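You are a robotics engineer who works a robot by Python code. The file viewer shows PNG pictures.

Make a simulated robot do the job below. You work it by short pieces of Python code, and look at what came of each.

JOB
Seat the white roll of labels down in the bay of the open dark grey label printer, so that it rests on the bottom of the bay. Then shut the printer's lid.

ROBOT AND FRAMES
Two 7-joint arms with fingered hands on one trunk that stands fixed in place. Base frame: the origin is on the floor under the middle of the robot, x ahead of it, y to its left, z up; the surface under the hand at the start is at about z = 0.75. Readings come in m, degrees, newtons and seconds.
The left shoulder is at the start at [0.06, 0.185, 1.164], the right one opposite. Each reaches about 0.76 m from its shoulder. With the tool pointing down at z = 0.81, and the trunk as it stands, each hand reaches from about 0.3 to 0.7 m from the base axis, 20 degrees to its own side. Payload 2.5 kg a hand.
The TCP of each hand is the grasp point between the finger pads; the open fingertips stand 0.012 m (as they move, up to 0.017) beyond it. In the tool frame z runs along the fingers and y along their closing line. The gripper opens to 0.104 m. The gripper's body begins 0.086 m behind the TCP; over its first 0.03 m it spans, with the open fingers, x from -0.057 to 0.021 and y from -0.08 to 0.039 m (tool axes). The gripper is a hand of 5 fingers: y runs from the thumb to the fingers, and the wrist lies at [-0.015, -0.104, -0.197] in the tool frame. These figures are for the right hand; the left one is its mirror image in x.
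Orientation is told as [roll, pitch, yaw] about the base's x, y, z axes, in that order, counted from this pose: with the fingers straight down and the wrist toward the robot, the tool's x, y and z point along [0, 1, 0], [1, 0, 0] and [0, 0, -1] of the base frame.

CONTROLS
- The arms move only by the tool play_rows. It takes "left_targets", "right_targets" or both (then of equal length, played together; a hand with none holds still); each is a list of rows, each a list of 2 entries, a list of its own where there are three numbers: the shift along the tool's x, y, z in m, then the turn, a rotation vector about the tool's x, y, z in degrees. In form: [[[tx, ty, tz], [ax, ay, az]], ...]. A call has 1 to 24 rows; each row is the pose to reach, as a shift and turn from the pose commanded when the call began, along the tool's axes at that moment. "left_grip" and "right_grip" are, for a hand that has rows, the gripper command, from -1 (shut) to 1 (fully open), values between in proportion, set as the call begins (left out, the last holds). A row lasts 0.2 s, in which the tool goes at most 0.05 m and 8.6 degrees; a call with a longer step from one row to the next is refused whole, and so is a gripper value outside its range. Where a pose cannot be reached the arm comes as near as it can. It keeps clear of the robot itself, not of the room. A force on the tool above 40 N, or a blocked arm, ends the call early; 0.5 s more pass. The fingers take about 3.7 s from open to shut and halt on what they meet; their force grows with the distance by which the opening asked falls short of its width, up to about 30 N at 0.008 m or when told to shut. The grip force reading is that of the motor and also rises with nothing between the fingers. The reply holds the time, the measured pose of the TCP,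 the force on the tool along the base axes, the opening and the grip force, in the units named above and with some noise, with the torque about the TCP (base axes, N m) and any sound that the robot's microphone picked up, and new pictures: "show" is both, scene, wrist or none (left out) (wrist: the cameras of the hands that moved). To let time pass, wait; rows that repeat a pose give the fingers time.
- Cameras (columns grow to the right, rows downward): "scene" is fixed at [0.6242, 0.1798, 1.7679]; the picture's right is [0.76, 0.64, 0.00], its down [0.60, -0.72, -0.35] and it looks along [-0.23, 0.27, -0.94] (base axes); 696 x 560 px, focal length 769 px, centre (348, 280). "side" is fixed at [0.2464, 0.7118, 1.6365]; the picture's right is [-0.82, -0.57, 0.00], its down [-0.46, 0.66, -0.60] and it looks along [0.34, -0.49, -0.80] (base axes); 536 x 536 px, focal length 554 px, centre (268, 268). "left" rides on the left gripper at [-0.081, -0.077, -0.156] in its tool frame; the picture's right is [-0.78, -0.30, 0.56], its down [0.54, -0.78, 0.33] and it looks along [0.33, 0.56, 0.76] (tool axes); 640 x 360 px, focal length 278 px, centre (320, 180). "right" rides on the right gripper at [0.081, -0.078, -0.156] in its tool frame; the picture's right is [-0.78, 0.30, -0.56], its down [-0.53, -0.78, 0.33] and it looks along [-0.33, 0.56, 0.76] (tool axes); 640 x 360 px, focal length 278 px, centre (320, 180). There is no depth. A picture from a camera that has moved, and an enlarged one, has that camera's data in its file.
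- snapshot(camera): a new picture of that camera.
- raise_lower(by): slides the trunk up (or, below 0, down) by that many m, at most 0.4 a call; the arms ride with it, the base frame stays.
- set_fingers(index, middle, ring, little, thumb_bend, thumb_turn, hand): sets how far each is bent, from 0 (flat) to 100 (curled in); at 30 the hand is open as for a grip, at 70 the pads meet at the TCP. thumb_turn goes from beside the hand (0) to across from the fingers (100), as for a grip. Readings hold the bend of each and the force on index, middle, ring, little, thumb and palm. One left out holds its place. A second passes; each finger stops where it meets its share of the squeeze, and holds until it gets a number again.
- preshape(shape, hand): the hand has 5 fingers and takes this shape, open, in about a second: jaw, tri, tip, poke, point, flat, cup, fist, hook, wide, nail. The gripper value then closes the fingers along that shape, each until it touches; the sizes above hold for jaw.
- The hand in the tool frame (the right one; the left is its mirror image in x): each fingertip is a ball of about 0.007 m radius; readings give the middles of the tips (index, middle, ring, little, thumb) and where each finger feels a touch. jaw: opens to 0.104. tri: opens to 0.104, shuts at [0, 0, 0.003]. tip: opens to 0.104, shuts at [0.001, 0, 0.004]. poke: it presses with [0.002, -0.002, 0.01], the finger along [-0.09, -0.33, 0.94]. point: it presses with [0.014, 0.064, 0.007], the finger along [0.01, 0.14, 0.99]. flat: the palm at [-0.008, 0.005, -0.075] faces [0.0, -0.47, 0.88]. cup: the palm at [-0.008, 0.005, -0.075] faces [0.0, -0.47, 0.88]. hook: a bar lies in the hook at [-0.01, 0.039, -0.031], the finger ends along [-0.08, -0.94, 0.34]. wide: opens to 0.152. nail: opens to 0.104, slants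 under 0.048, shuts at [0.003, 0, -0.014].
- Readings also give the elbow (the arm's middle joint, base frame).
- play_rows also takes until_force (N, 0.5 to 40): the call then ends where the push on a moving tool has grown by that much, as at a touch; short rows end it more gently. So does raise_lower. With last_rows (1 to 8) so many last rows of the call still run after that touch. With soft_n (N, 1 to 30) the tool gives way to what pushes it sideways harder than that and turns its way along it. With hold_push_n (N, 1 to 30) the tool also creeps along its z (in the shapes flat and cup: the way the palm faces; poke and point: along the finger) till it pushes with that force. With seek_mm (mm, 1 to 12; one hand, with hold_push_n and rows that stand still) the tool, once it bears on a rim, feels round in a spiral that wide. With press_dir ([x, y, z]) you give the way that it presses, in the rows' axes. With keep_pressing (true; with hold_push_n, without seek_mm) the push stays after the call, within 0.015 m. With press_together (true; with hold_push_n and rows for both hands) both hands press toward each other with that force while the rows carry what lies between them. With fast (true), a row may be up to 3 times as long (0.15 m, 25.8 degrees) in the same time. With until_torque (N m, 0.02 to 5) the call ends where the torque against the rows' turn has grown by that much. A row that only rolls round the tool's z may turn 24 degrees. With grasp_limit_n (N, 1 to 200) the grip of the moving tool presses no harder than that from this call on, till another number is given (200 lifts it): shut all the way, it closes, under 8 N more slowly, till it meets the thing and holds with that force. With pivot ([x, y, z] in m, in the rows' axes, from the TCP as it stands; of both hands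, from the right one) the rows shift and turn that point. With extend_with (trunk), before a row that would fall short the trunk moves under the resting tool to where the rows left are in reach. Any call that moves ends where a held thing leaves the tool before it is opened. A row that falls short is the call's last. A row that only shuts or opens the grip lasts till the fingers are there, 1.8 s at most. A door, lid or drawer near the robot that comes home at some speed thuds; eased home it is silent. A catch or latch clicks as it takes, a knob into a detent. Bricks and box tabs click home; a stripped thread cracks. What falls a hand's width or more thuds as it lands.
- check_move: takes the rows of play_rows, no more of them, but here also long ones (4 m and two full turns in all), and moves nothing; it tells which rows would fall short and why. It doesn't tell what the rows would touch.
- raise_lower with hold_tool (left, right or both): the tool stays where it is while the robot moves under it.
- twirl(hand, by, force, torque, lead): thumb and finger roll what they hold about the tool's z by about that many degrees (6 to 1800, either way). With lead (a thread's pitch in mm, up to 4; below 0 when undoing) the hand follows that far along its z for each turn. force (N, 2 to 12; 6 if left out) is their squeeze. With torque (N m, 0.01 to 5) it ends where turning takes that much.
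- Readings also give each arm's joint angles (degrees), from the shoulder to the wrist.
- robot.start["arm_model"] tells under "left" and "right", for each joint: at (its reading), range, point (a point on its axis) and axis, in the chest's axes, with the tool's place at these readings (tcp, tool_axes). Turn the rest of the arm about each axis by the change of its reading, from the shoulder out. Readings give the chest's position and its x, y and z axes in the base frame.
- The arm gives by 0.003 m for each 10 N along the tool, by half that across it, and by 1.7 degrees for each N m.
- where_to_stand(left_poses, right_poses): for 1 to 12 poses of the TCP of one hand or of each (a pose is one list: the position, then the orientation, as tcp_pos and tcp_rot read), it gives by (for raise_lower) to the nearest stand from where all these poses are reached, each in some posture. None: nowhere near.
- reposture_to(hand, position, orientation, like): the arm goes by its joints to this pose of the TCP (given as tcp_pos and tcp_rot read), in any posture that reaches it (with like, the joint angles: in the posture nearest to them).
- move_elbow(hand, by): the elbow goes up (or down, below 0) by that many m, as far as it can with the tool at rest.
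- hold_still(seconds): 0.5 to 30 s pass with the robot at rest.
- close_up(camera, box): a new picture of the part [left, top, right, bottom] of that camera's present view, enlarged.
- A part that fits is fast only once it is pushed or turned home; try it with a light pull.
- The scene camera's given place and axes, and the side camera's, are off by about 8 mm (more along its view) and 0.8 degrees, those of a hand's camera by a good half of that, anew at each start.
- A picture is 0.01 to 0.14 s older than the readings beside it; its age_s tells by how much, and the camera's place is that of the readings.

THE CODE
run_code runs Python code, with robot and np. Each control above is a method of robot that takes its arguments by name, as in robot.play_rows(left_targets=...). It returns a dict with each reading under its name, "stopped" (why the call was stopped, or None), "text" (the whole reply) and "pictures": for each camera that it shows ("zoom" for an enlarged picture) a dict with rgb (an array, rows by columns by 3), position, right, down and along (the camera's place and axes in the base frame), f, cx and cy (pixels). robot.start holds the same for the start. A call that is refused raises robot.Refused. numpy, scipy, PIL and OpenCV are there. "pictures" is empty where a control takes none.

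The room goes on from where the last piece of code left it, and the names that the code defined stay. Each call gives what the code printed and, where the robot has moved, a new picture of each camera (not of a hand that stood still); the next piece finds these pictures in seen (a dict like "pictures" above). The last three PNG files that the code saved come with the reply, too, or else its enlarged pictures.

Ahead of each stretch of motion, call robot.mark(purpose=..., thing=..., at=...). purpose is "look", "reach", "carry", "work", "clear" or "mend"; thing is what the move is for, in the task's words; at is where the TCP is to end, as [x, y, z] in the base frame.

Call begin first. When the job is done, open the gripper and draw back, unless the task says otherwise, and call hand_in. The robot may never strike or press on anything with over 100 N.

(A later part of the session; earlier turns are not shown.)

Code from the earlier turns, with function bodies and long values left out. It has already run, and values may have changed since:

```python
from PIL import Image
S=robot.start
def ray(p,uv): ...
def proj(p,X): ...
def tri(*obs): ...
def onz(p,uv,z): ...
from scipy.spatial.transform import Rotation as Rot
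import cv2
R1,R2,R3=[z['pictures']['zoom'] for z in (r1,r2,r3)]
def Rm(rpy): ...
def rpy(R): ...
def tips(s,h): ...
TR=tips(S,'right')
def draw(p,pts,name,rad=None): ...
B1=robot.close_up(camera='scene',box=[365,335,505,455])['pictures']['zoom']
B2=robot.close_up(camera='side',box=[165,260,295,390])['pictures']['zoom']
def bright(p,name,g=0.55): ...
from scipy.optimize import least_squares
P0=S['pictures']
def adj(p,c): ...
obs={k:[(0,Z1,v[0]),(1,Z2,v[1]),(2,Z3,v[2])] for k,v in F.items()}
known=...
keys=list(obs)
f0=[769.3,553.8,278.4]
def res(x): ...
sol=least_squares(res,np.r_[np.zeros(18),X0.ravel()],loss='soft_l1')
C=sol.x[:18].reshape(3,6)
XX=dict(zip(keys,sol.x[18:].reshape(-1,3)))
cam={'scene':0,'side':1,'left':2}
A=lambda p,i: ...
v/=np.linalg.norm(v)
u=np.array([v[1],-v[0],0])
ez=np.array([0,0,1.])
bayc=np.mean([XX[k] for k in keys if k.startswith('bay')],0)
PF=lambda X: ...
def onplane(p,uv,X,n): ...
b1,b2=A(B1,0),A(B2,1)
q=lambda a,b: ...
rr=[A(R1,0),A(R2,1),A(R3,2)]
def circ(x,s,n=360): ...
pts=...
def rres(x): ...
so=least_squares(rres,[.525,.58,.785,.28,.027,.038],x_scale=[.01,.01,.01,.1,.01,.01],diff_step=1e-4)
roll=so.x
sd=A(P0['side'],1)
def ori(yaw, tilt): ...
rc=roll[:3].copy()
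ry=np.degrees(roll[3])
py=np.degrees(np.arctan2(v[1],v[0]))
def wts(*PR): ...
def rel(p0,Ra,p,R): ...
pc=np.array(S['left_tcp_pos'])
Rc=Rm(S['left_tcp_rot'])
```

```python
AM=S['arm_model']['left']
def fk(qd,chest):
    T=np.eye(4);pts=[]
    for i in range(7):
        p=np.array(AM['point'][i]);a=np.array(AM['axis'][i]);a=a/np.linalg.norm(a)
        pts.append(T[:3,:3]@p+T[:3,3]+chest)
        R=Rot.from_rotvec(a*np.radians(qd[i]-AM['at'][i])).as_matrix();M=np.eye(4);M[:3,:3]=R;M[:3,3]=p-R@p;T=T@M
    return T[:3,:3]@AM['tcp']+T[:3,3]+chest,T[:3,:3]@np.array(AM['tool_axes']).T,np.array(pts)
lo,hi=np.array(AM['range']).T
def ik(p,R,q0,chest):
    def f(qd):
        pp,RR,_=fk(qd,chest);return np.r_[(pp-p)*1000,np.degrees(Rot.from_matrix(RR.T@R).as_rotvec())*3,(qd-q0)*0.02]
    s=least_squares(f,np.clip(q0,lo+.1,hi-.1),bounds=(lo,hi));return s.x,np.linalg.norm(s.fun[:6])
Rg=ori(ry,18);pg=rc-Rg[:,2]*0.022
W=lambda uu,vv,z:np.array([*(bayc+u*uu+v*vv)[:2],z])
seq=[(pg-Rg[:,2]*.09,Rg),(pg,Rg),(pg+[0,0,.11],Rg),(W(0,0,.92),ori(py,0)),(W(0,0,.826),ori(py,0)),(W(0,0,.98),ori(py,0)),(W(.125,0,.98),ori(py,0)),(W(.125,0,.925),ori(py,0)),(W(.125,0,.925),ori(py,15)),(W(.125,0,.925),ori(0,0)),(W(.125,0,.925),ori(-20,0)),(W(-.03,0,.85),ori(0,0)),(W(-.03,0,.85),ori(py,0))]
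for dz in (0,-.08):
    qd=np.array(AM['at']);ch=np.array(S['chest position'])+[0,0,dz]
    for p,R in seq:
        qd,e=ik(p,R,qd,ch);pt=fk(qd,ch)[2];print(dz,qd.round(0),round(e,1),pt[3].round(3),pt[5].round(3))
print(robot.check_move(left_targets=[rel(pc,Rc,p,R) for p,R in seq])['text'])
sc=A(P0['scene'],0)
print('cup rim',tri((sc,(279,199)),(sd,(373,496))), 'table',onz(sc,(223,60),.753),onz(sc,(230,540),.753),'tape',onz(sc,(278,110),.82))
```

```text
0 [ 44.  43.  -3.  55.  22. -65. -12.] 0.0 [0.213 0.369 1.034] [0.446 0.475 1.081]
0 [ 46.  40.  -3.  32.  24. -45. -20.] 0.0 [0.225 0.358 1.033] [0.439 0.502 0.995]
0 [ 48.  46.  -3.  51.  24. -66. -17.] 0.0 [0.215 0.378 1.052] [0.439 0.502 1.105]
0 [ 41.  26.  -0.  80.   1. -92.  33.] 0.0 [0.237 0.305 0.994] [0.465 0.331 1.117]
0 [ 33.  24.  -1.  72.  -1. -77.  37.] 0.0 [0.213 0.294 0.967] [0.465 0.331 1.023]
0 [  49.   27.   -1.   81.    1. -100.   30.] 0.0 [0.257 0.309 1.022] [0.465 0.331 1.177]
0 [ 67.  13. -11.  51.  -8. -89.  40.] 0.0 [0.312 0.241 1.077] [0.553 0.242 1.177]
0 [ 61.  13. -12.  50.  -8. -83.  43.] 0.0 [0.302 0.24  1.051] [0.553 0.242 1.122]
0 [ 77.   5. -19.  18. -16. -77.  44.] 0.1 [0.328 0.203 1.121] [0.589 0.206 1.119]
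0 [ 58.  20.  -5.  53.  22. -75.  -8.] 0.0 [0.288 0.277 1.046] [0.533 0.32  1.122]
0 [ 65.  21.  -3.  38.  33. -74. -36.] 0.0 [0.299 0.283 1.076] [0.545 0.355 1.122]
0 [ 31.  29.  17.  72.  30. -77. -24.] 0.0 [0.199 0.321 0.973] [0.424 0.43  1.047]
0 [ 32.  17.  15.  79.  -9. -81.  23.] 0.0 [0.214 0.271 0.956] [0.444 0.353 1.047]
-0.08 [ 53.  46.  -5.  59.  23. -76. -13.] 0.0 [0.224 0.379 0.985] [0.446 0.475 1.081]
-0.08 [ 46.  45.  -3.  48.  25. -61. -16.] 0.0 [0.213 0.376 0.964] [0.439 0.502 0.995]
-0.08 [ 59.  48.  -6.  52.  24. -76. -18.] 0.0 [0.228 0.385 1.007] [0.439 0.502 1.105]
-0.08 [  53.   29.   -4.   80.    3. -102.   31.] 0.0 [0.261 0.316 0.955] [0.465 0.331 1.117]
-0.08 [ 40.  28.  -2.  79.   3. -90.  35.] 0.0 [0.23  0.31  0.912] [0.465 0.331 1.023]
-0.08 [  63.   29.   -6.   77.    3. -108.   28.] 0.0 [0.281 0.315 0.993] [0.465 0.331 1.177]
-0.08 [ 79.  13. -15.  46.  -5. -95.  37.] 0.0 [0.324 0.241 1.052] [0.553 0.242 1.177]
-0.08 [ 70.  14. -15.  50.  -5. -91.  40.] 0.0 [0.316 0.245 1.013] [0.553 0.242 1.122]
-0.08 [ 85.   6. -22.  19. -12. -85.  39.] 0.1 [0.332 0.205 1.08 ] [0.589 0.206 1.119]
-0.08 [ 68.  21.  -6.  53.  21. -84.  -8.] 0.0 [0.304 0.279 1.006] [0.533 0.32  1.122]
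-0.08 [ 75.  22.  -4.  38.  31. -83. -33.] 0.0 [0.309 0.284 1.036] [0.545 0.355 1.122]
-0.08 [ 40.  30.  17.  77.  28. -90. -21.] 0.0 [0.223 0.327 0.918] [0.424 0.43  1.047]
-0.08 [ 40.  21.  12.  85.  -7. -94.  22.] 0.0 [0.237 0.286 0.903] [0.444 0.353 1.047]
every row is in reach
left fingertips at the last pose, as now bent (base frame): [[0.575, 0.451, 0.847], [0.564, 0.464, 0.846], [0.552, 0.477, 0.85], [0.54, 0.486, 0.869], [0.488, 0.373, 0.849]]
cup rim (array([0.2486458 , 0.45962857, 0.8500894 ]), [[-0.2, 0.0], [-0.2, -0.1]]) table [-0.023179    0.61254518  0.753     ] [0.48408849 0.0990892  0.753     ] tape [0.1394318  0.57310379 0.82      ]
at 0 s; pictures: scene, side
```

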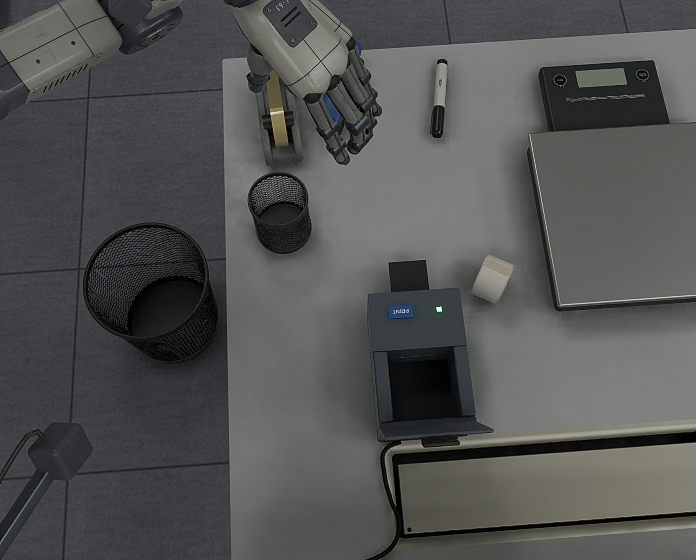

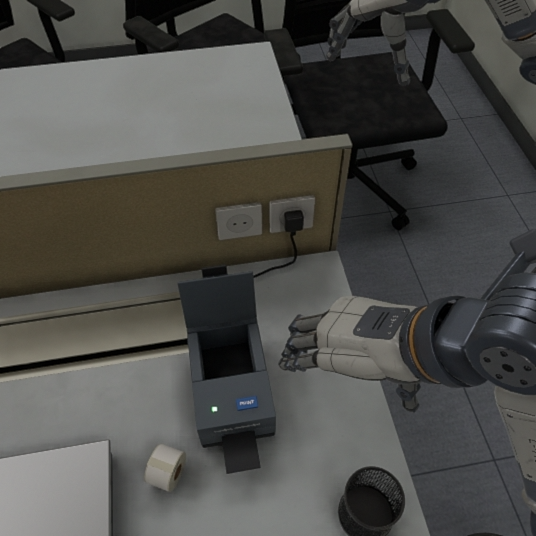

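```python
from scipy.interpolate import PchipInterpolator
cmd={'p':np.array([0.3197,0.4512,1.1286]),'R':Rm([0,0,0])}
def rows_for(wps,step=0.035,dang=6.0,n=None,ease=True):
    p0,Ra=cmd['p'],cmd['R']
    K=np.array([np.zeros(6)]+[np.r_[tuple(map(np.array,rel(p0,Ra,p,R)))] for p,R in wps])
    d=np.diff(K,axis=0);L=np.maximum(np.linalg.norm(d[:,:3],axis=1)/step,np.linalg.norm(d[:,3:],axis=1)/dang)+1e-6
    s=np.r_[0,np.cumsum(L)];f=PchipInterpolator(s,K)
    if n is None:n=int(min(24,max(2,np.ceil(s[-1]*(1.3 if ease else 1)))))
    t=np.arange(1,n+1)/n
    if ease:t=0.4*t+0.6*(3*t**2-2*t**3)
    return [[r[:3].tolist(),r[3:].tolist()] for r in f(t*s[-1])]
def rep(o):
    print('stopped',o['stopped'])
    print('\n'.join(l for l in o['text'].split('\n') if not l.startswith(('right_','chest axes','trunk'))))
def go(wps,step=0.035,dang=6.0,n=None,ease=True,**kw):
    global last
    rows=rows_for(wps,step,dang,n,ease)
    o=robot.play_rows(left_targets=rows,**kw);last=o
    if o['stopped']: cmd['p']=np.array(o['left_tcp_pos']);cmd['R']=Rm(o['left_tcp_rot'])
    else: cmd['p']=np.array(wps[-1][0]);cmd['R']=wps[-1][1]
    print('aim',np.round(wps[-1][0],4),rpy(wps[-1][1]).round(1),len(rows));rep(o);return o
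Rg=ori(ry,18);pg=rc-Rg@[0.002,0,0.021]
pre=pg-Rg[:,2]*0.06
robot.mark(purpose='reach',thing='white roll of labels',at=pg.tolist())
o=robot.preshape(shape='tri',hand='left');print(o['left_fingertips'],o['left_bend'])
o=go([(pg-Rg[:,2]*0.13+[-0.025,-0.005,0],ori(ry*.9,16)),(pre,Rg)],left_grip=0.3)
def views(X,half=(70,60),names='ab'):
    out=[]
    for c,h,nm in zip(('scene','side'),half,names):
        uv=proj(A(P0[c],cam[c]),X);Hh,Ww=P0[c]['rgb'].shape[:2]
        x0=int(np.clip(uv[0]-h,0,Ww-2*h));y0=int(np.clip(uv[1]-h,0,Hh-2*h))
        out.append(A(robot.close_up(camera=c,box=[x0,y0,x0+2*h,y0+2*h])['pictures']['zoom'],cam[c]))
    return out
V=views(cmd['p'])
for p,n in zip(V,'ab'):draw(p,tips(o,'left'),n+'.png',.007)
```

```text
[[-0.0091, 0.058, 0.0031], [0.0092, 0.0584, 0.0043], [0.0249, -0.0078, -0.0493], [0.037, -0.0083, -0.0561], [0.0005, -0.0597, 0.0017]] [31.0, 30.0, 92.0, 92.0, 30.0, 97.0]
aim [0.5328 0.5548 0.8583] [18.   0.  15.2] 14
stopped None
time_s: 4.7
left_tcp_pos: [0.5327, 0.5543, 0.8583]
left_tcp_rot: [18.0, 0.2, 15.3]
left_ft_force: [0.1, -0.5, 0.1]
left_torque: [0.01, 0.02, 0.0]
left_gripper_width: 0.068
left_gripper_force: 0.0
left_shape: tri
left_bend: [44.0, 44.0, 95.0, 96.0, 44.0, 99.0]
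left_finger forces: [0.0, 0.1, 0.1, 0.0, 0.0, 0.0]
left_fingertips: [[-0.0097, 0.0412, 0.0032], [0.0084, 0.041, 0.0037], [0.0247, -0.0083, -0.0544], [0.0365, -0.0083, -0.0618], [-0.0002, -0.0426, 0.0029]]
left_joint angles: [46.2, 50.5, -25.0, 49.1, 36.3, -54.3, -3.5]
left_elbow: [0.2029, 0.3881, 1.0546]
left joints allow a turn about the tool's z of: [20.0, -70.0]
chest position: [0.0014, 0.0003, 1.163]
at 5 s; pictures: scene, left, side, a.png, b.png
```

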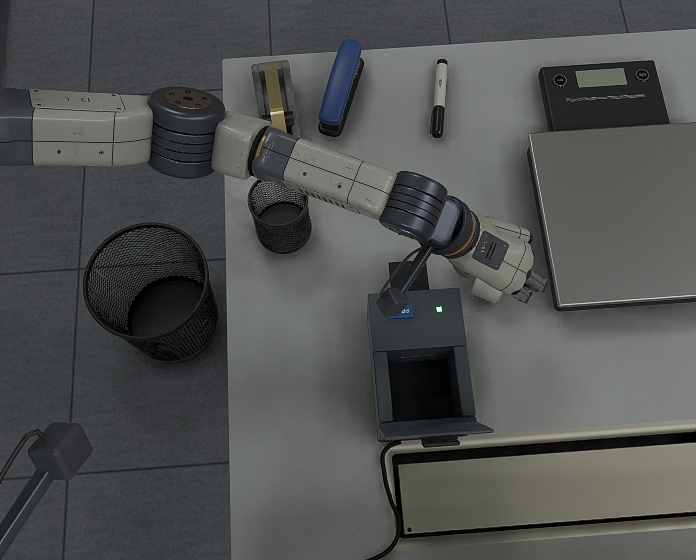

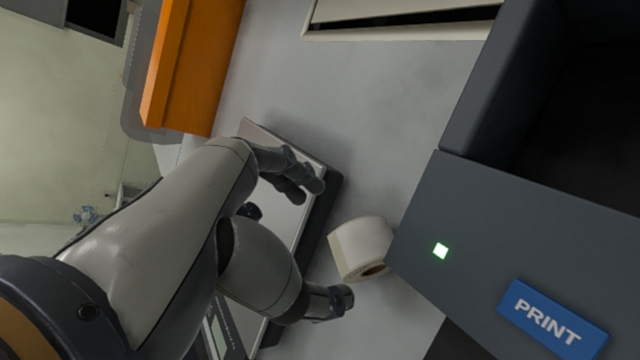

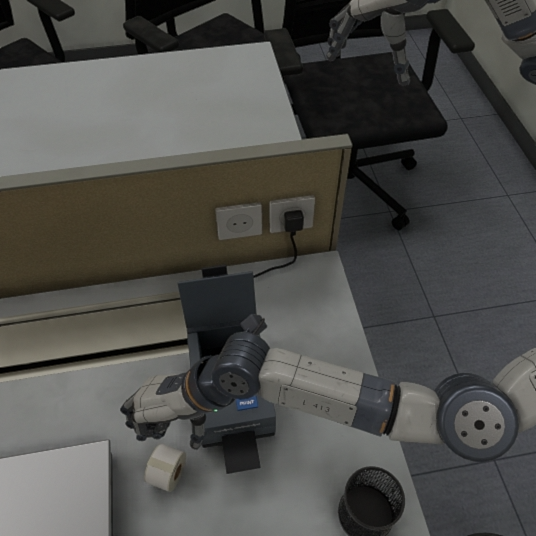

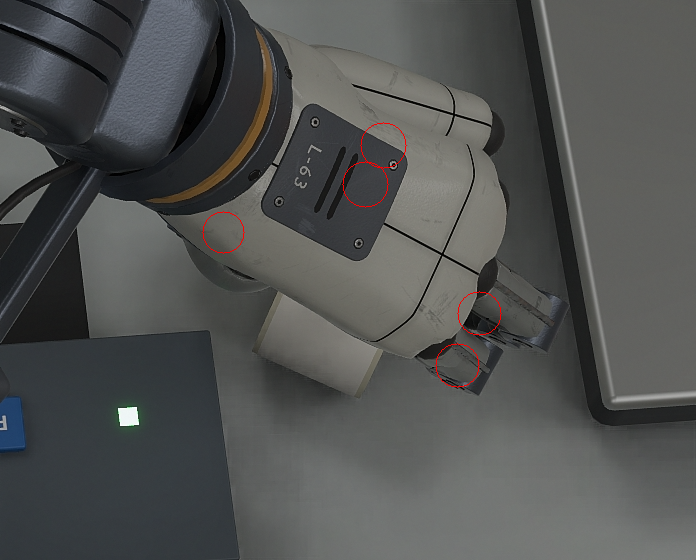

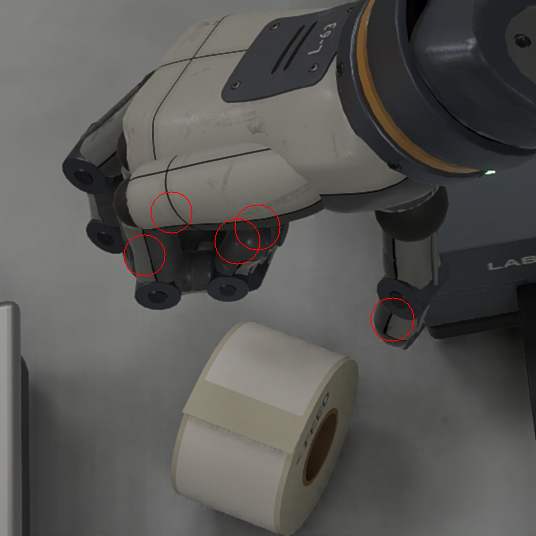

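```python
Rs=Rm(S['left_tcp_rot'])
def AL(p,o):
    R=Rm(o['left_tcp_rot'])@Rs.T
    return adj(p,np.r_[R@C[2,:3],R@C[2,3:]])
L1raw=robot.close_up(camera='left',box=[240,140,500,330])['pictures']['zoom'];o1=o
L1=AL(L1raw,o)
def draw2(p,pts,name,tp=None,k=2,g=.7):
    im=cv2.resize((255*(p['rgb']/255.)**g).astype(np.uint8),None,fx=k,fy=k,interpolation=cv2.INTER_CUBIC)
    for X in pts:
        uv=proj(p,X)*k;cv2.circle(im,(int(round(uv[0])),int(round(uv[1]))),2,(255,0,0),-1)
    if tp is not None:
        for X in tp:
            uv=proj(p,X)*k;r=int(k*.007*p['f']/((X-p['position'])@np.array(p['along'])));cv2.circle(im,(int(uv[0]),int(uv[1])),r,(0,255,0),1)
    Image.fromarray(im).save(name)
draw2(L1,np.r_[circ(roll,1,30),circ(roll,-1,30),[XX[k] for k in ('led','seam_led','frontTop_ledside','end_feed','end_far','lab_feed','lab_far','scale')]],'a.png',tips(o,'left'))
```

```text
at 5 s; pictures: a.png
```

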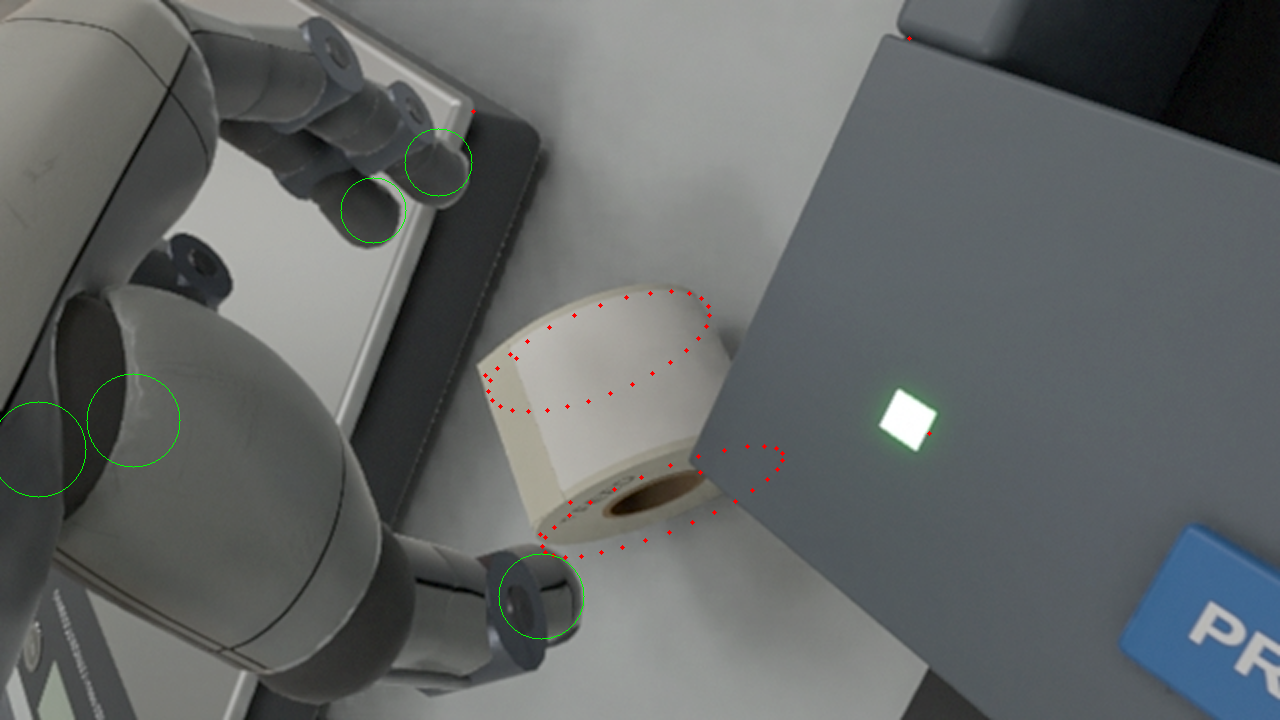

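```python
h=lambda a,b:(a/2,b/2)
L1raw['dR']=Rm(o1['left_tcp_rot'])@Rs.T
for k,uv in {'led':(908,420),'seam_led':(893,35),'frontTop_ledside':(691,459),'end_far':(476,367),'end_feed':(535,525),'lab_far':(512,347),'lab_feed':(564,490),'scale':(468,100)}.items():
    obs[k]=obs[k][:3]+[(2,L1raw,h(*uv))]
known=known[:10]+[(2,L1raw,h(435,173),tips(o1,'left')[0]),(2,L1raw,h(366,213),tips(o1,'left')[1]),(2,L1raw,h(540,596),tips(o1,'left')[4])]
def adj2(p,c):
    if 'dR' in p: c=np.r_[p['dR']@c[:3],p['dR']@c[3:]]
    return adj(p,c)
def res(x):
    c=x[:18].reshape(3,6);X=x[18:].reshape(-1,3);r=[]
    for j,k in enumerate(keys):
        for i,p,uv in obs[k]: r+=list((proj(adj2(p,c[i]),X[j])-uv)*f0[i]/p['f']/(0.8 if 'dR' in p else 0.5))
    for i,p,uv,Y in known: r+=list((proj(adj2(p,c[i]),Y)-uv)*f0[i]/p['f']/[1.5,1.5,3][i])
    for i in range(3):
        s=[1,1,.55][i]; r+=list(c[i,:3]/(.006*s))+list(c[i,3:]/np.radians(.55*s))
    return np.array(r)
sol2=least_squares(res,sol.x,loss='soft_l1')
XO=XX
C=sol2.x[:18].reshape(3,6);XX=dict(zip(keys,sol2.x[18:].reshape(-1,3)))
print(sol2.cost,C[:,:3].round(4),np.degrees(C[:,3:]).round(2))
for k in keys:print(k,XX[k].round(4),(XX[k]-XO[k]).round(4))
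rr=[A(R1,0),A(R2,1),A(R3,2)]
so=least_squares(rres,roll,x_scale=[.01,.01,.01,.1,.01,.01],diff_step=1e-4);roll=so.x;print(roll,np.degrees(roll[3]))
v=(XX['frontTop_ledside']-XX['frontTop_btnside'])+(XX['seam_led']-XX['seam_btn'])+(XX['lid_led']-XX['lid_btn']);v[2]=0;v/=np.linalg.norm(v)
u=np.array([v[1],-v[0],0]);bayc=np.mean([XX[k] for k in keys if k.startswith('bay')],0)
rc=roll[:3].copy();ry=np.degrees(roll[3]);py=np.degrees(np.arctan2(v[1],v[0]));print(bayc,py)
```

```text
23.980912447300394 [[-0.0039 -0.0082  0.0058]
 [ 0.0013 -0.0044  0.0012]
 [-0.0012 -0.0051  0.0046]] [[-0.16 -0.11  0.5 ]
 [ 0.09 -0.23 -0.1 ]
 [ 0.03 -0.36 -0.02]]
led [0.5069 0.4828 0.8367] [ 0.0022  0.0014 -0.0006]
btn [0.4716 0.4472 0.8395] [ 0.0021  0.0011 -0.0015]
frontTop_ledside [0.5089 0.5228 0.8355] [ 0.0024  0.0015 -0.0014]
frontTop_btnside [0.424  0.4393 0.8347] [ 0.0018  0.0011 -0.0018]
seam_led [0.5622 0.4679 0.8351] [ 0.0024  0.0014 -0.0014]
seam_btn [0.4787 0.3844 0.8358] [ 0.0021  0.0007 -0.0017]
lid_led [0.6503 0.3796 0.9316] [ 0.0025  0.0003 -0.0003]
lid_btn [0.5658 0.2961 0.9315] [ 0.002  -0.0001 -0.0009]
tray_led [0.444  0.5403 0.7942] [ 0.0022  0.0018 -0.0016]
tray_btn [0.4072 0.5043 0.7943] [ 0.002   0.0016 -0.0019]
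bayF_led [0.5509 0.4558 0.835 ] [ 0.0025  0.0011 -0.0011]
bayF_btn [0.4916 0.3967 0.8342] [ 0.0022  0.0008 -0.0016]
bayB_led [0.6139 0.3934 0.8354] [ 0.0028  0.0007 -0.0011]
bayB_btn [0.553  0.3334 0.8354] [ 0.0024  0.0004 -0.0015]
end_feed [0.5063 0.5894 0.8101] [ 0.0024  0.002  -0.0011]
end_far [0.5446 0.5997 0.8108] [ 0.0027  0.002  -0.0001]
lab_feed [0.5116 0.5779 0.8107] [ 0.0027  0.0019 -0.0012]
lab_far [0.5458 0.5873 0.8105] [ 0.003   0.0019 -0.0011]
scale [0.6219 0.6039 0.7961] [ 0.0036  0.0021 -0.0004]
socket [0.6846 0.1768 0.862 ] [ 0.0026 -0.0003 -0.001 ]
tcorner [0.5338 0.0549 0.7612] [ 0.0021  0.     -0.002 ]
[0.52852723 0.58277973 0.78075053 0.26486758 0.02982621 0.03932595] 15.175794446047039
[0.55235898 0.39480921 0.83498971] 44.72297985809394
at 5 s; pictures: none, as the robot has not moved
```

```python
Rg=ori(ry,18);pg=rc-Rg@[-0.0005,0,0.022]
robot.mark(purpose='reach',thing='white roll of labels',at=pg.tolist())
o=go([(pg,Rg)],step=0.014)
if not o['stopped'] and np.linalg.norm(np.array(o['left_tcp_pos'])-pg)<0.003:
    o=robot.play_rows(left_targets=[[[0,0,0],[0,0,0]]],left_grip=-1,grasp_limit_n=12);last=o;rep(o)
V=views(cmd['p'],(50,45))
draw2(V[1],np.r_[circ(roll,1,30),circ(roll,-1,30)],'a.png',tips(o,'left'))
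L2=AL(robot.close_up(camera='left',box=[200,130,460,320])['pictures']['zoom'],o)
draw2(L2,np.r_[circ(roll,1,30),circ(roll,-1,30)],'b.png',tips(o,'left'))
```

```text
aim [0.5302 0.5767 0.8018] [18.   0.  15.2] 6
stopped None
time_s: 6.2
left_tcp_pos: [0.5297, 0.5762, 0.803]
left_tcp_rot: [17.9, -0.1, 15.2]
left_ft_force: [0.4, -0.5, 0.4]
left_torque: [0.01, -0.01, 0.0]
left_gripper_width: 0.068
left_gripper_force: 0.1
left_shape: tri
left_bend: [44.0, 44.0, 95.0, 96.0, 44.0, 99.0]
left_finger forces: [0.1, 0.1, 0.0, 0.1, 0.2, 0.1]
left_fingertips: [[-0.0097, 0.0412, 0.0032], [0.0084, 0.041, 0.0037], [0.0247, -0.0083, -0.0544], [0.0365, -0.0083, -0.0618], [-0.0002, -0.0426, 0.0029]]
left_joint angles: [50.9, 44.1, -24.9, 27.2, 39.1, -40.5, -15.6]
left_elbow: [0.2279, 0.3659, 1.0514]
left joints allow a turn about the tool's z of: [0.0, -50.0]
chest position: [0.0015, 0.0003, 1.163]
stopped None
time_s: 8.3
left_tcp_pos: [0.53, 0.5752, 0.8019]
left_tcp_rot: [18.0, 0.0, 15.2]
left_ft_force: [0.1, 0.2, -0.1]
left_mean force: [-0.07, -0.11, 0.02]
left_torque: [-0.01, 0.0, 0.0]
left_gripper_width: 0.0339
left_gripper_force: 12.2
left_shape: tri
left_bend: [57.0, 58.0, 98.0, 99.0, 56.0, 100.0]
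left_finger forces: [6.2, 5.2, 0.1, 0.0, 11.4, 0.0]
left_fingertips: [[-0.0096, 0.0231, 0.0035], [0.0085, 0.0228, 0.0046], [0.025, -0.0077, -0.0599], [0.0365, -0.008, -0.0667], [0.0001, -0.0269, 0.003]]
left_touch: [[-0.0091, 0.017, 0.0042], [0.0089, 0.018, 0.0036], -, -, [0.0, -0.0221, 0.0026]]
left_joint angles: [50.8, 44.2, -25.0, 27.3, 39.0, -40.5, -15.5]
left_elbow: [0.2279, 0.3659, 1.0514]
left joints allow a turn about the tool's z of: [0.0, -50.0]
chest position: [0.0015, 0.0003, 1.1629]
at 8 s; pictures: scene, left, side, a.png, b.png
```

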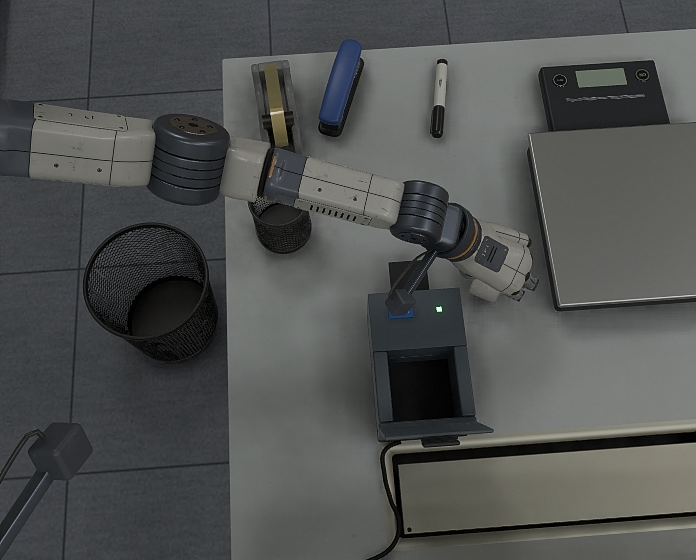

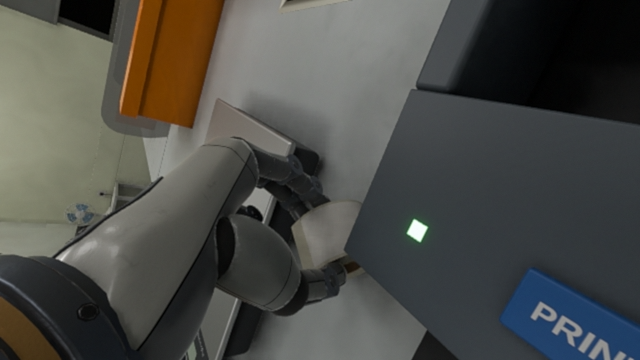

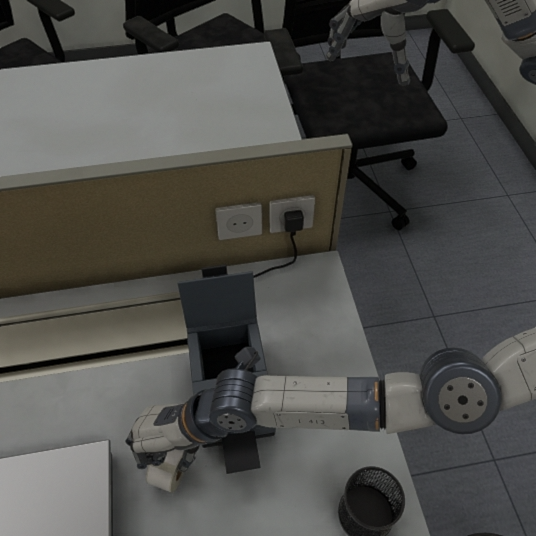

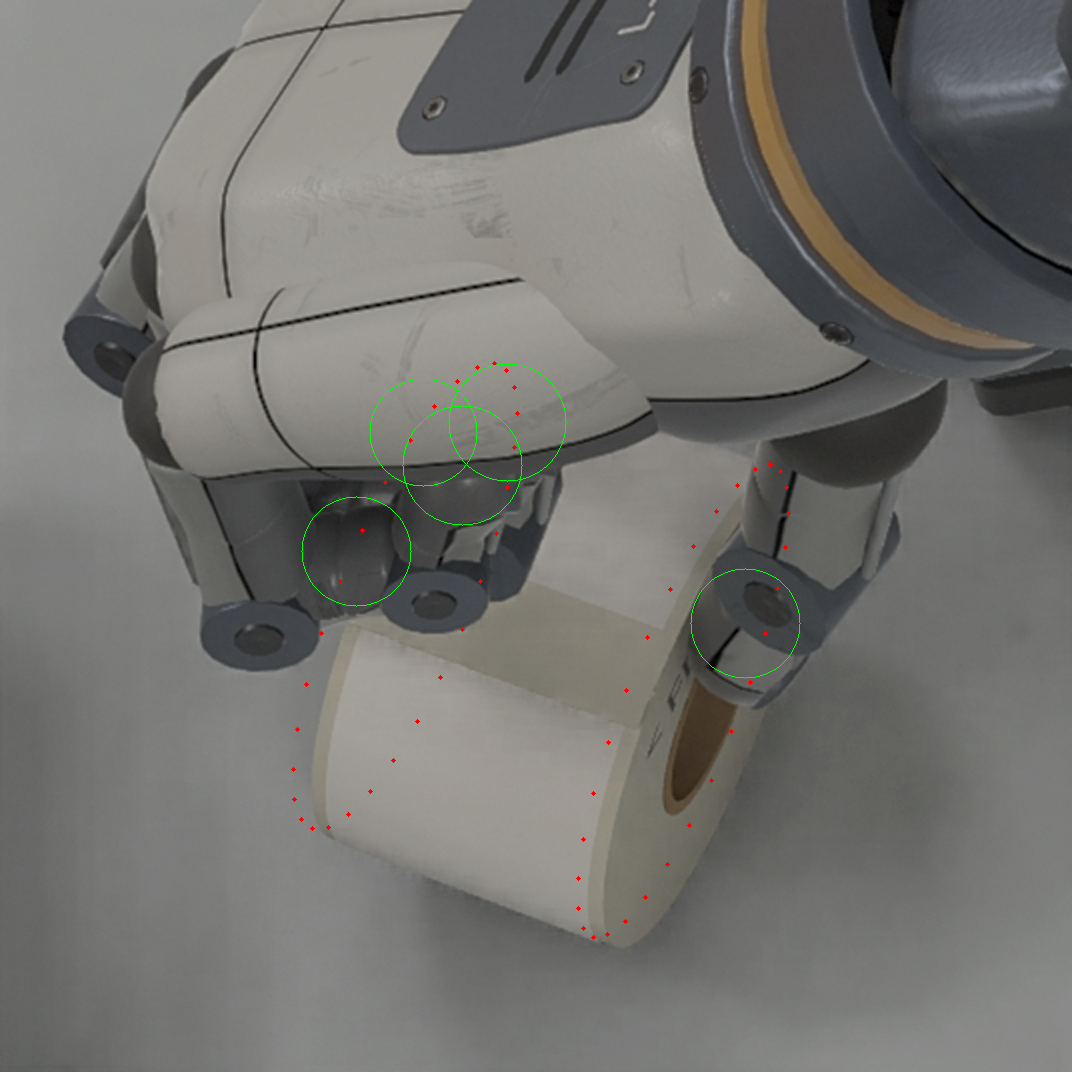

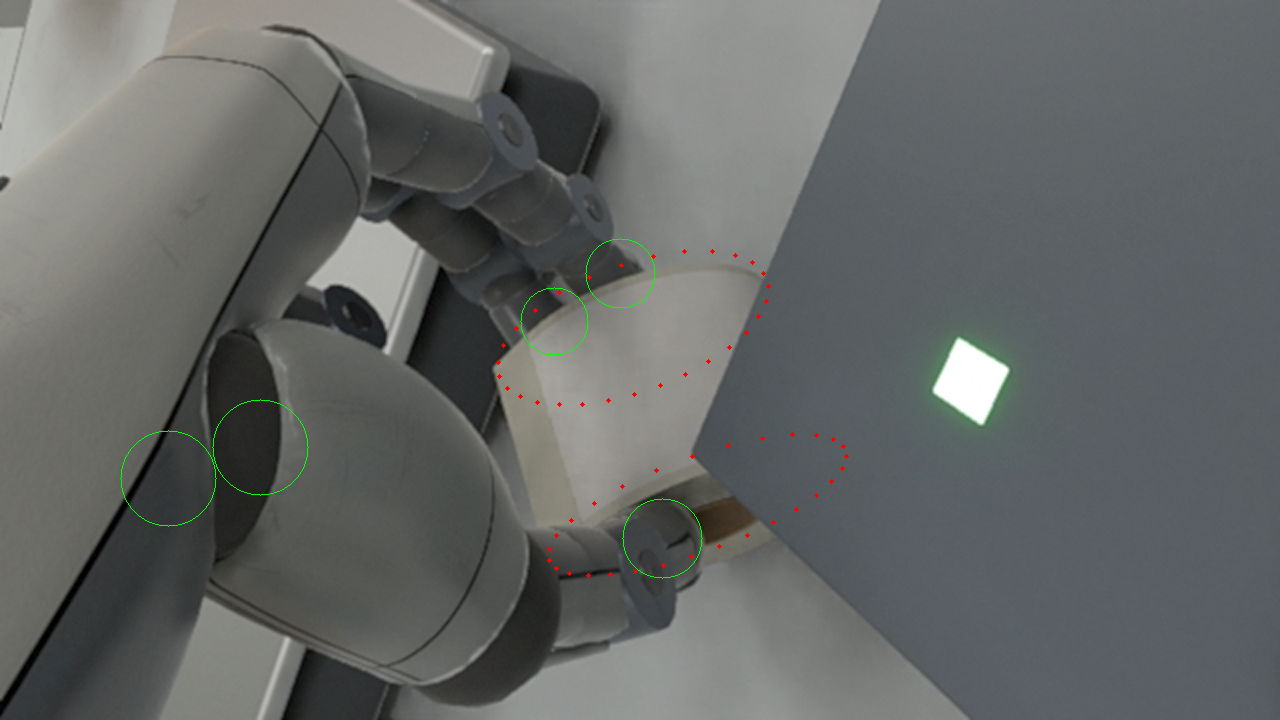

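```python
def intool(p,uv,o,x):
    R=Rm(o['left_tcp_rot']);t=np.array(o['left_tcp_pos']);return (R.T@(onplane(p,uv,t+R[:,0]*x,R[:,0])-t)).round(4)
print('index DIP',intool(L2,h(592,207),o,-.017),'PIP',intool(L2,h(510,128),o,-.018),'thumb IP',intool(L2,h(648,570),o,-.008),intool(V[1],h(766,602),o,.008),'thumb tip',intool(V[1],h(755,705),o,0),'little PIP',intool(V[1],h(258,638),o,.045),intool(V[1],h(434,604),o,.044))
robot.mark(purpose='carry',thing='white roll of labels',at=W(0,0,.826).tolist())
Rp=ori(py,0)
o=go([(pg+[0,0.002,.075],ori(ry+2,17)),(W(-.10,.08,.925),ori(ry+12,11)),(W(-.02,.012,.922),ori(py-2,1)),(W(-.003,0,.898),Rp)],step=.025,dang=5)
V=views(cmd['p'],(60,50))
def heldroll(o,c=(-.0005,-.0023,.022)):
    R=Rm(o['left_tcp_rot']);x=roll.copy();x[:3]=np.array(o['left_tcp_pos'])+R@c;x[3]=np.arctan2(R[1,1],R[0,1]);return np.r_[circ(x,1,30),circ(x,-1,30)]
baypts=np.array([W(a,b,z) for z in(.835,.774) for a in(-.044,.044) for b in np.linspace(-.042,.042,7)]+[W(a,b,z) for z in(.835,.774) for b in(-.042,.042) for a in np.linspace(-.044,.044,7)])
draw2(V[1],np.r_[heldroll(o),baypts],'a.png',tips(o,'left'))
L3=AL(robot.close_up(camera='left',box=[200,120,500,340])['pictures']['zoom'],o)
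draw2(L3,np.r_[heldroll(o),baypts],'b.png',tips(o,'left'))
```

```text
index DIP [-0.017   0.0272 -0.0145] PIP [-0.018   0.0344 -0.0369] thumb IP [-0.008  -0.0373 -0.0203] [ 0.008  -0.0334 -0.0162] thumb tip [ 0.     -0.0284  0.0194] little PIP [ 0.045   0.0149 -0.0318] [ 0.044  -0.008  -0.0503]
aim [0.5502 0.3969 0.898 ] [ 0.   0.  44.7] 15
stopped None
time_s: 11.8
left_tcp_pos: [0.5501, 0.3973, 0.8975]
left_tcp_rot: [0.1, 0.2, 44.7]
left_ft_force: [0.8, -0.1, -0.5]
left_torque: [0.01, -0.03, -0.02]
left_gripper_width: 0.0335
left_gripper_force: 12.3
left_shape: tri
left_bend: [57.0, 58.0, 100.0, 100.0, 56.0, 100.0]
left_finger forces: [6.1, 5.4, 0.0, 0.0, 11.6, 0.0]
left_fingertips: [[-0.0096, 0.0231, 0.0035], [0.0085, 0.0228, 0.0046], [0.0248, -0.0051, -0.0646], [0.037, -0.005, -0.0712], [0.0001, -0.0269, 0.003]]
left_touch: [[-0.0089, 0.018, 0.004], [0.0093, 0.0183, 0.0051], -, -, [0.0001, -0.0223, 0.0027]]
left_joint angles: [42.9, 41.2, -22.4, 77.9, 19.3, -85.3, 49.6]
left_elbow: [0.2127, 0.3564, 1.0235]
left joints allow a turn about the tool's z of: [90.0, -60.0]
chest position: [0.0016, 0.0003, 1.1629]
at 12 s; pictures: scene, left, side, a.png, b.png
```

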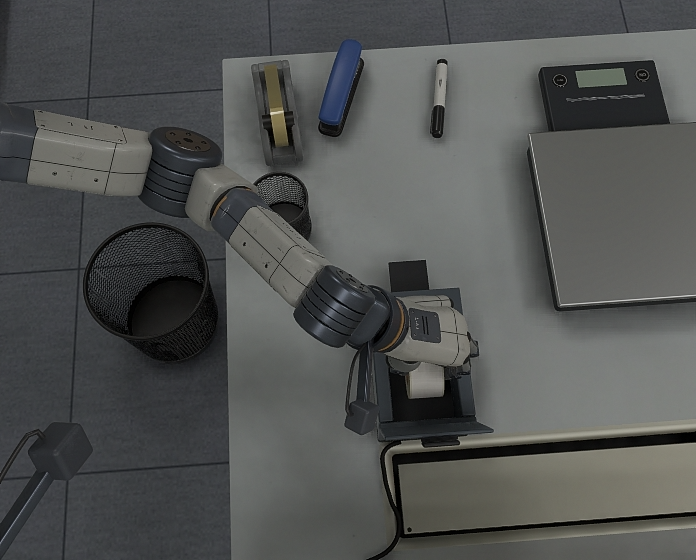

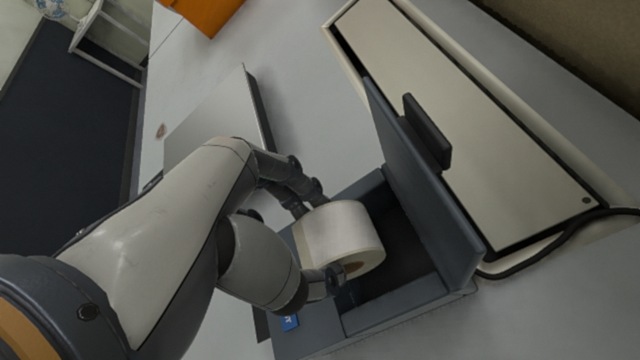

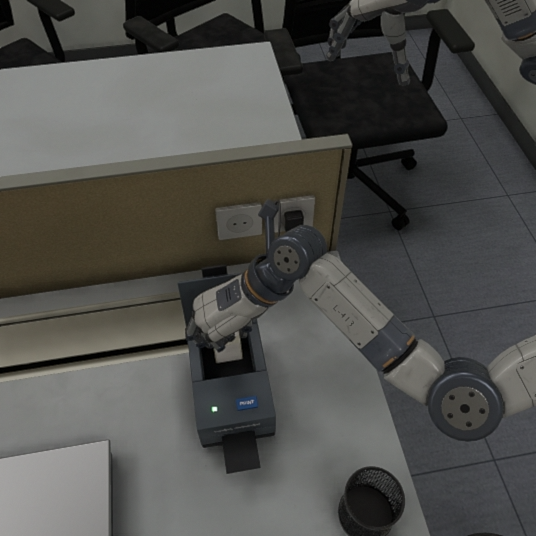

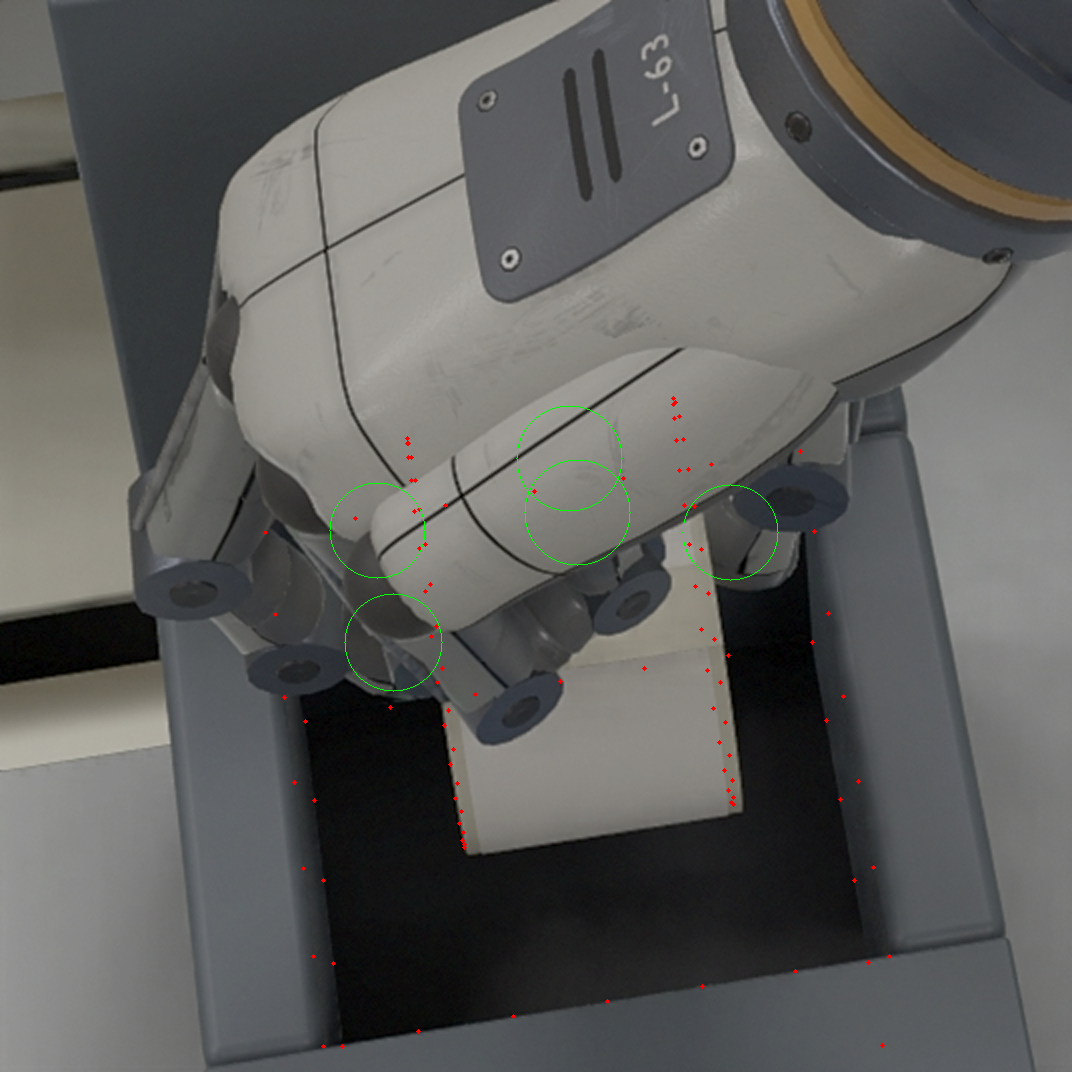

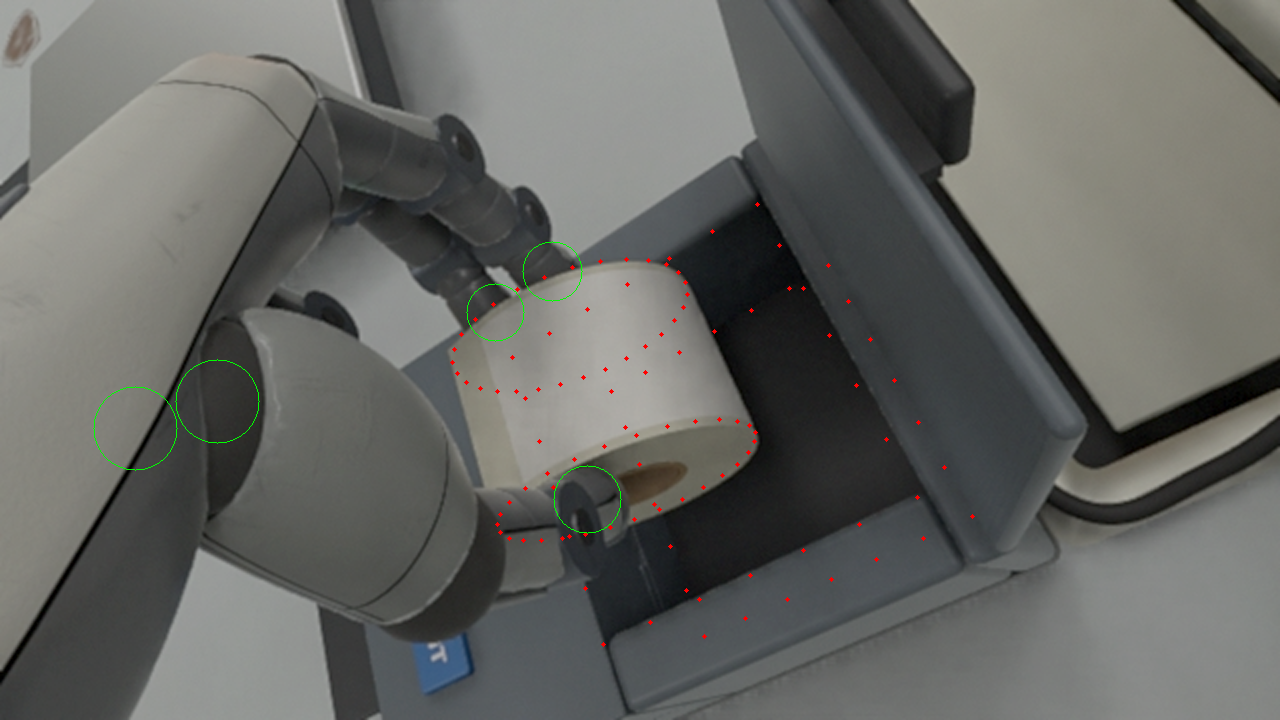

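```python
robot.mark(purpose='carry',thing='white roll of labels',at=W(-.002,0.001,.825).tolist())
o=go([(W(-.002,.001,.842),Rp)],step=.016)
if not o['stopped'] and np.linalg.norm(o['left_ft_force'])<3:
    o=go([(W(-.002,.001,.818),Rp)],n=8,ease=False,until_force=2.5)
V=views(cmd['p'],(60,50))
draw2(V[0],np.r_[heldroll(o),baypts],'a.png',tips(o,'left'))
L3=AL(robot.close_up(camera='left',box=[200,120,500,340])['pictures']['zoom'],o)
draw2(L3,np.r_[heldroll(o),baypts],'b.png',tips(o,'left'))
```

```text
aim [0.5517 0.3969 0.842 ] [ 0.   0.  44.7] 5
stopped None
time_s: 13.3
left_tcp_pos: [0.5528, 0.3969, 0.8431]
left_tcp_rot: [0.0, 0.2, 44.7]
left_ft_force: [0.3, -0.3, -0.8]
left_torque: [-0.02, -0.01, 0.01]
left_gripper_width: 0.0329
left_gripper_force: 11.9
left_shape: tri
left_bend: [57.0, 57.0, 100.0, 100.0, 56.0, 100.0]
left_finger forces: [6.0, 5.4, 0.0, 0.0, 11.5, 0.0]
left_fingertips: [[-0.0096, 0.0231, 0.0035], [0.0091, 0.0231, 0.0041], [0.0248, -0.0051, -0.0646], [0.037, -0.005, -0.0712], [0.0001, -0.0269, 0.003]]
left_touch: [[-0.0093, 0.0176, 0.004], [0.0078, 0.0187, 0.0039], -, -, [0.0002, -0.0222, 0.0028]]
left_joint angles: [39.4, 39.4, -24.8, 72.1, 17.5, -76.4, 52.2]
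left_elbow: [0.2126, 0.3503, 1.0101]
left joints allow a turn about the tool's z of: [80.0, -50.0]
chest position: [0.0016, 0.0003, 1.1632]
aim [0.5517 0.3969 0.818 ] [ 0.   0.  44.7] 8
stopped stopped in row 5 (left hand): the force on the tool changed by as much as was asked; the commanded pose now lies on the row's line, as far along as the tool got
time_s: 14.7
left_tcp_pos: [0.5526, 0.3967, 0.8359]
left_tcp_rot: [0.0, 0.1, 44.7]
left_ft_force: [0.4, 0.4, 0.4]
left_torque: [0.03, -0.05, 0.01]
left_gripper_width: 0.0337
left_gripper_force: 12.1
left_shape: tri
left_bend: [58.0, 58.0, 100.0, 100.0, 55.0, 100.0]
left_finger forces: [6.6, 7.6, 0.0, 0.0, 12.4, 0.0]
left_fingertips: [[-0.0075, 0.0227, 0.0037], [0.0079, 0.0217, 0.0046], [0.0248, -0.0051, -0.0646], [0.037, -0.005, -0.0712], [-0.0026, -0.0267, 0.0031]]
left_touch: [[-0.0084, 0.0183, 0.004], [0.007, 0.0179, 0.0045], -, -, [-0.0023, -0.0225, 0.0026]]
left_joint angles: [38.8, 39.0, -24.9, 71.3, 16.9, -75.2, 52.6]
left_elbow: [0.2081, 0.3485, 1.0041]
left joints allow a turn about the tool's z of: [80.0, -50.0]
chest position: [0.0014, 0.0002, 1.1631]
stopped in row 5 (left hand): the force on the tool changed by as much as was asked; the commanded pose now lies on the row's line, as far along as the tool got
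at 15 s; pictures: scene, left, side, a.png, b.png
```

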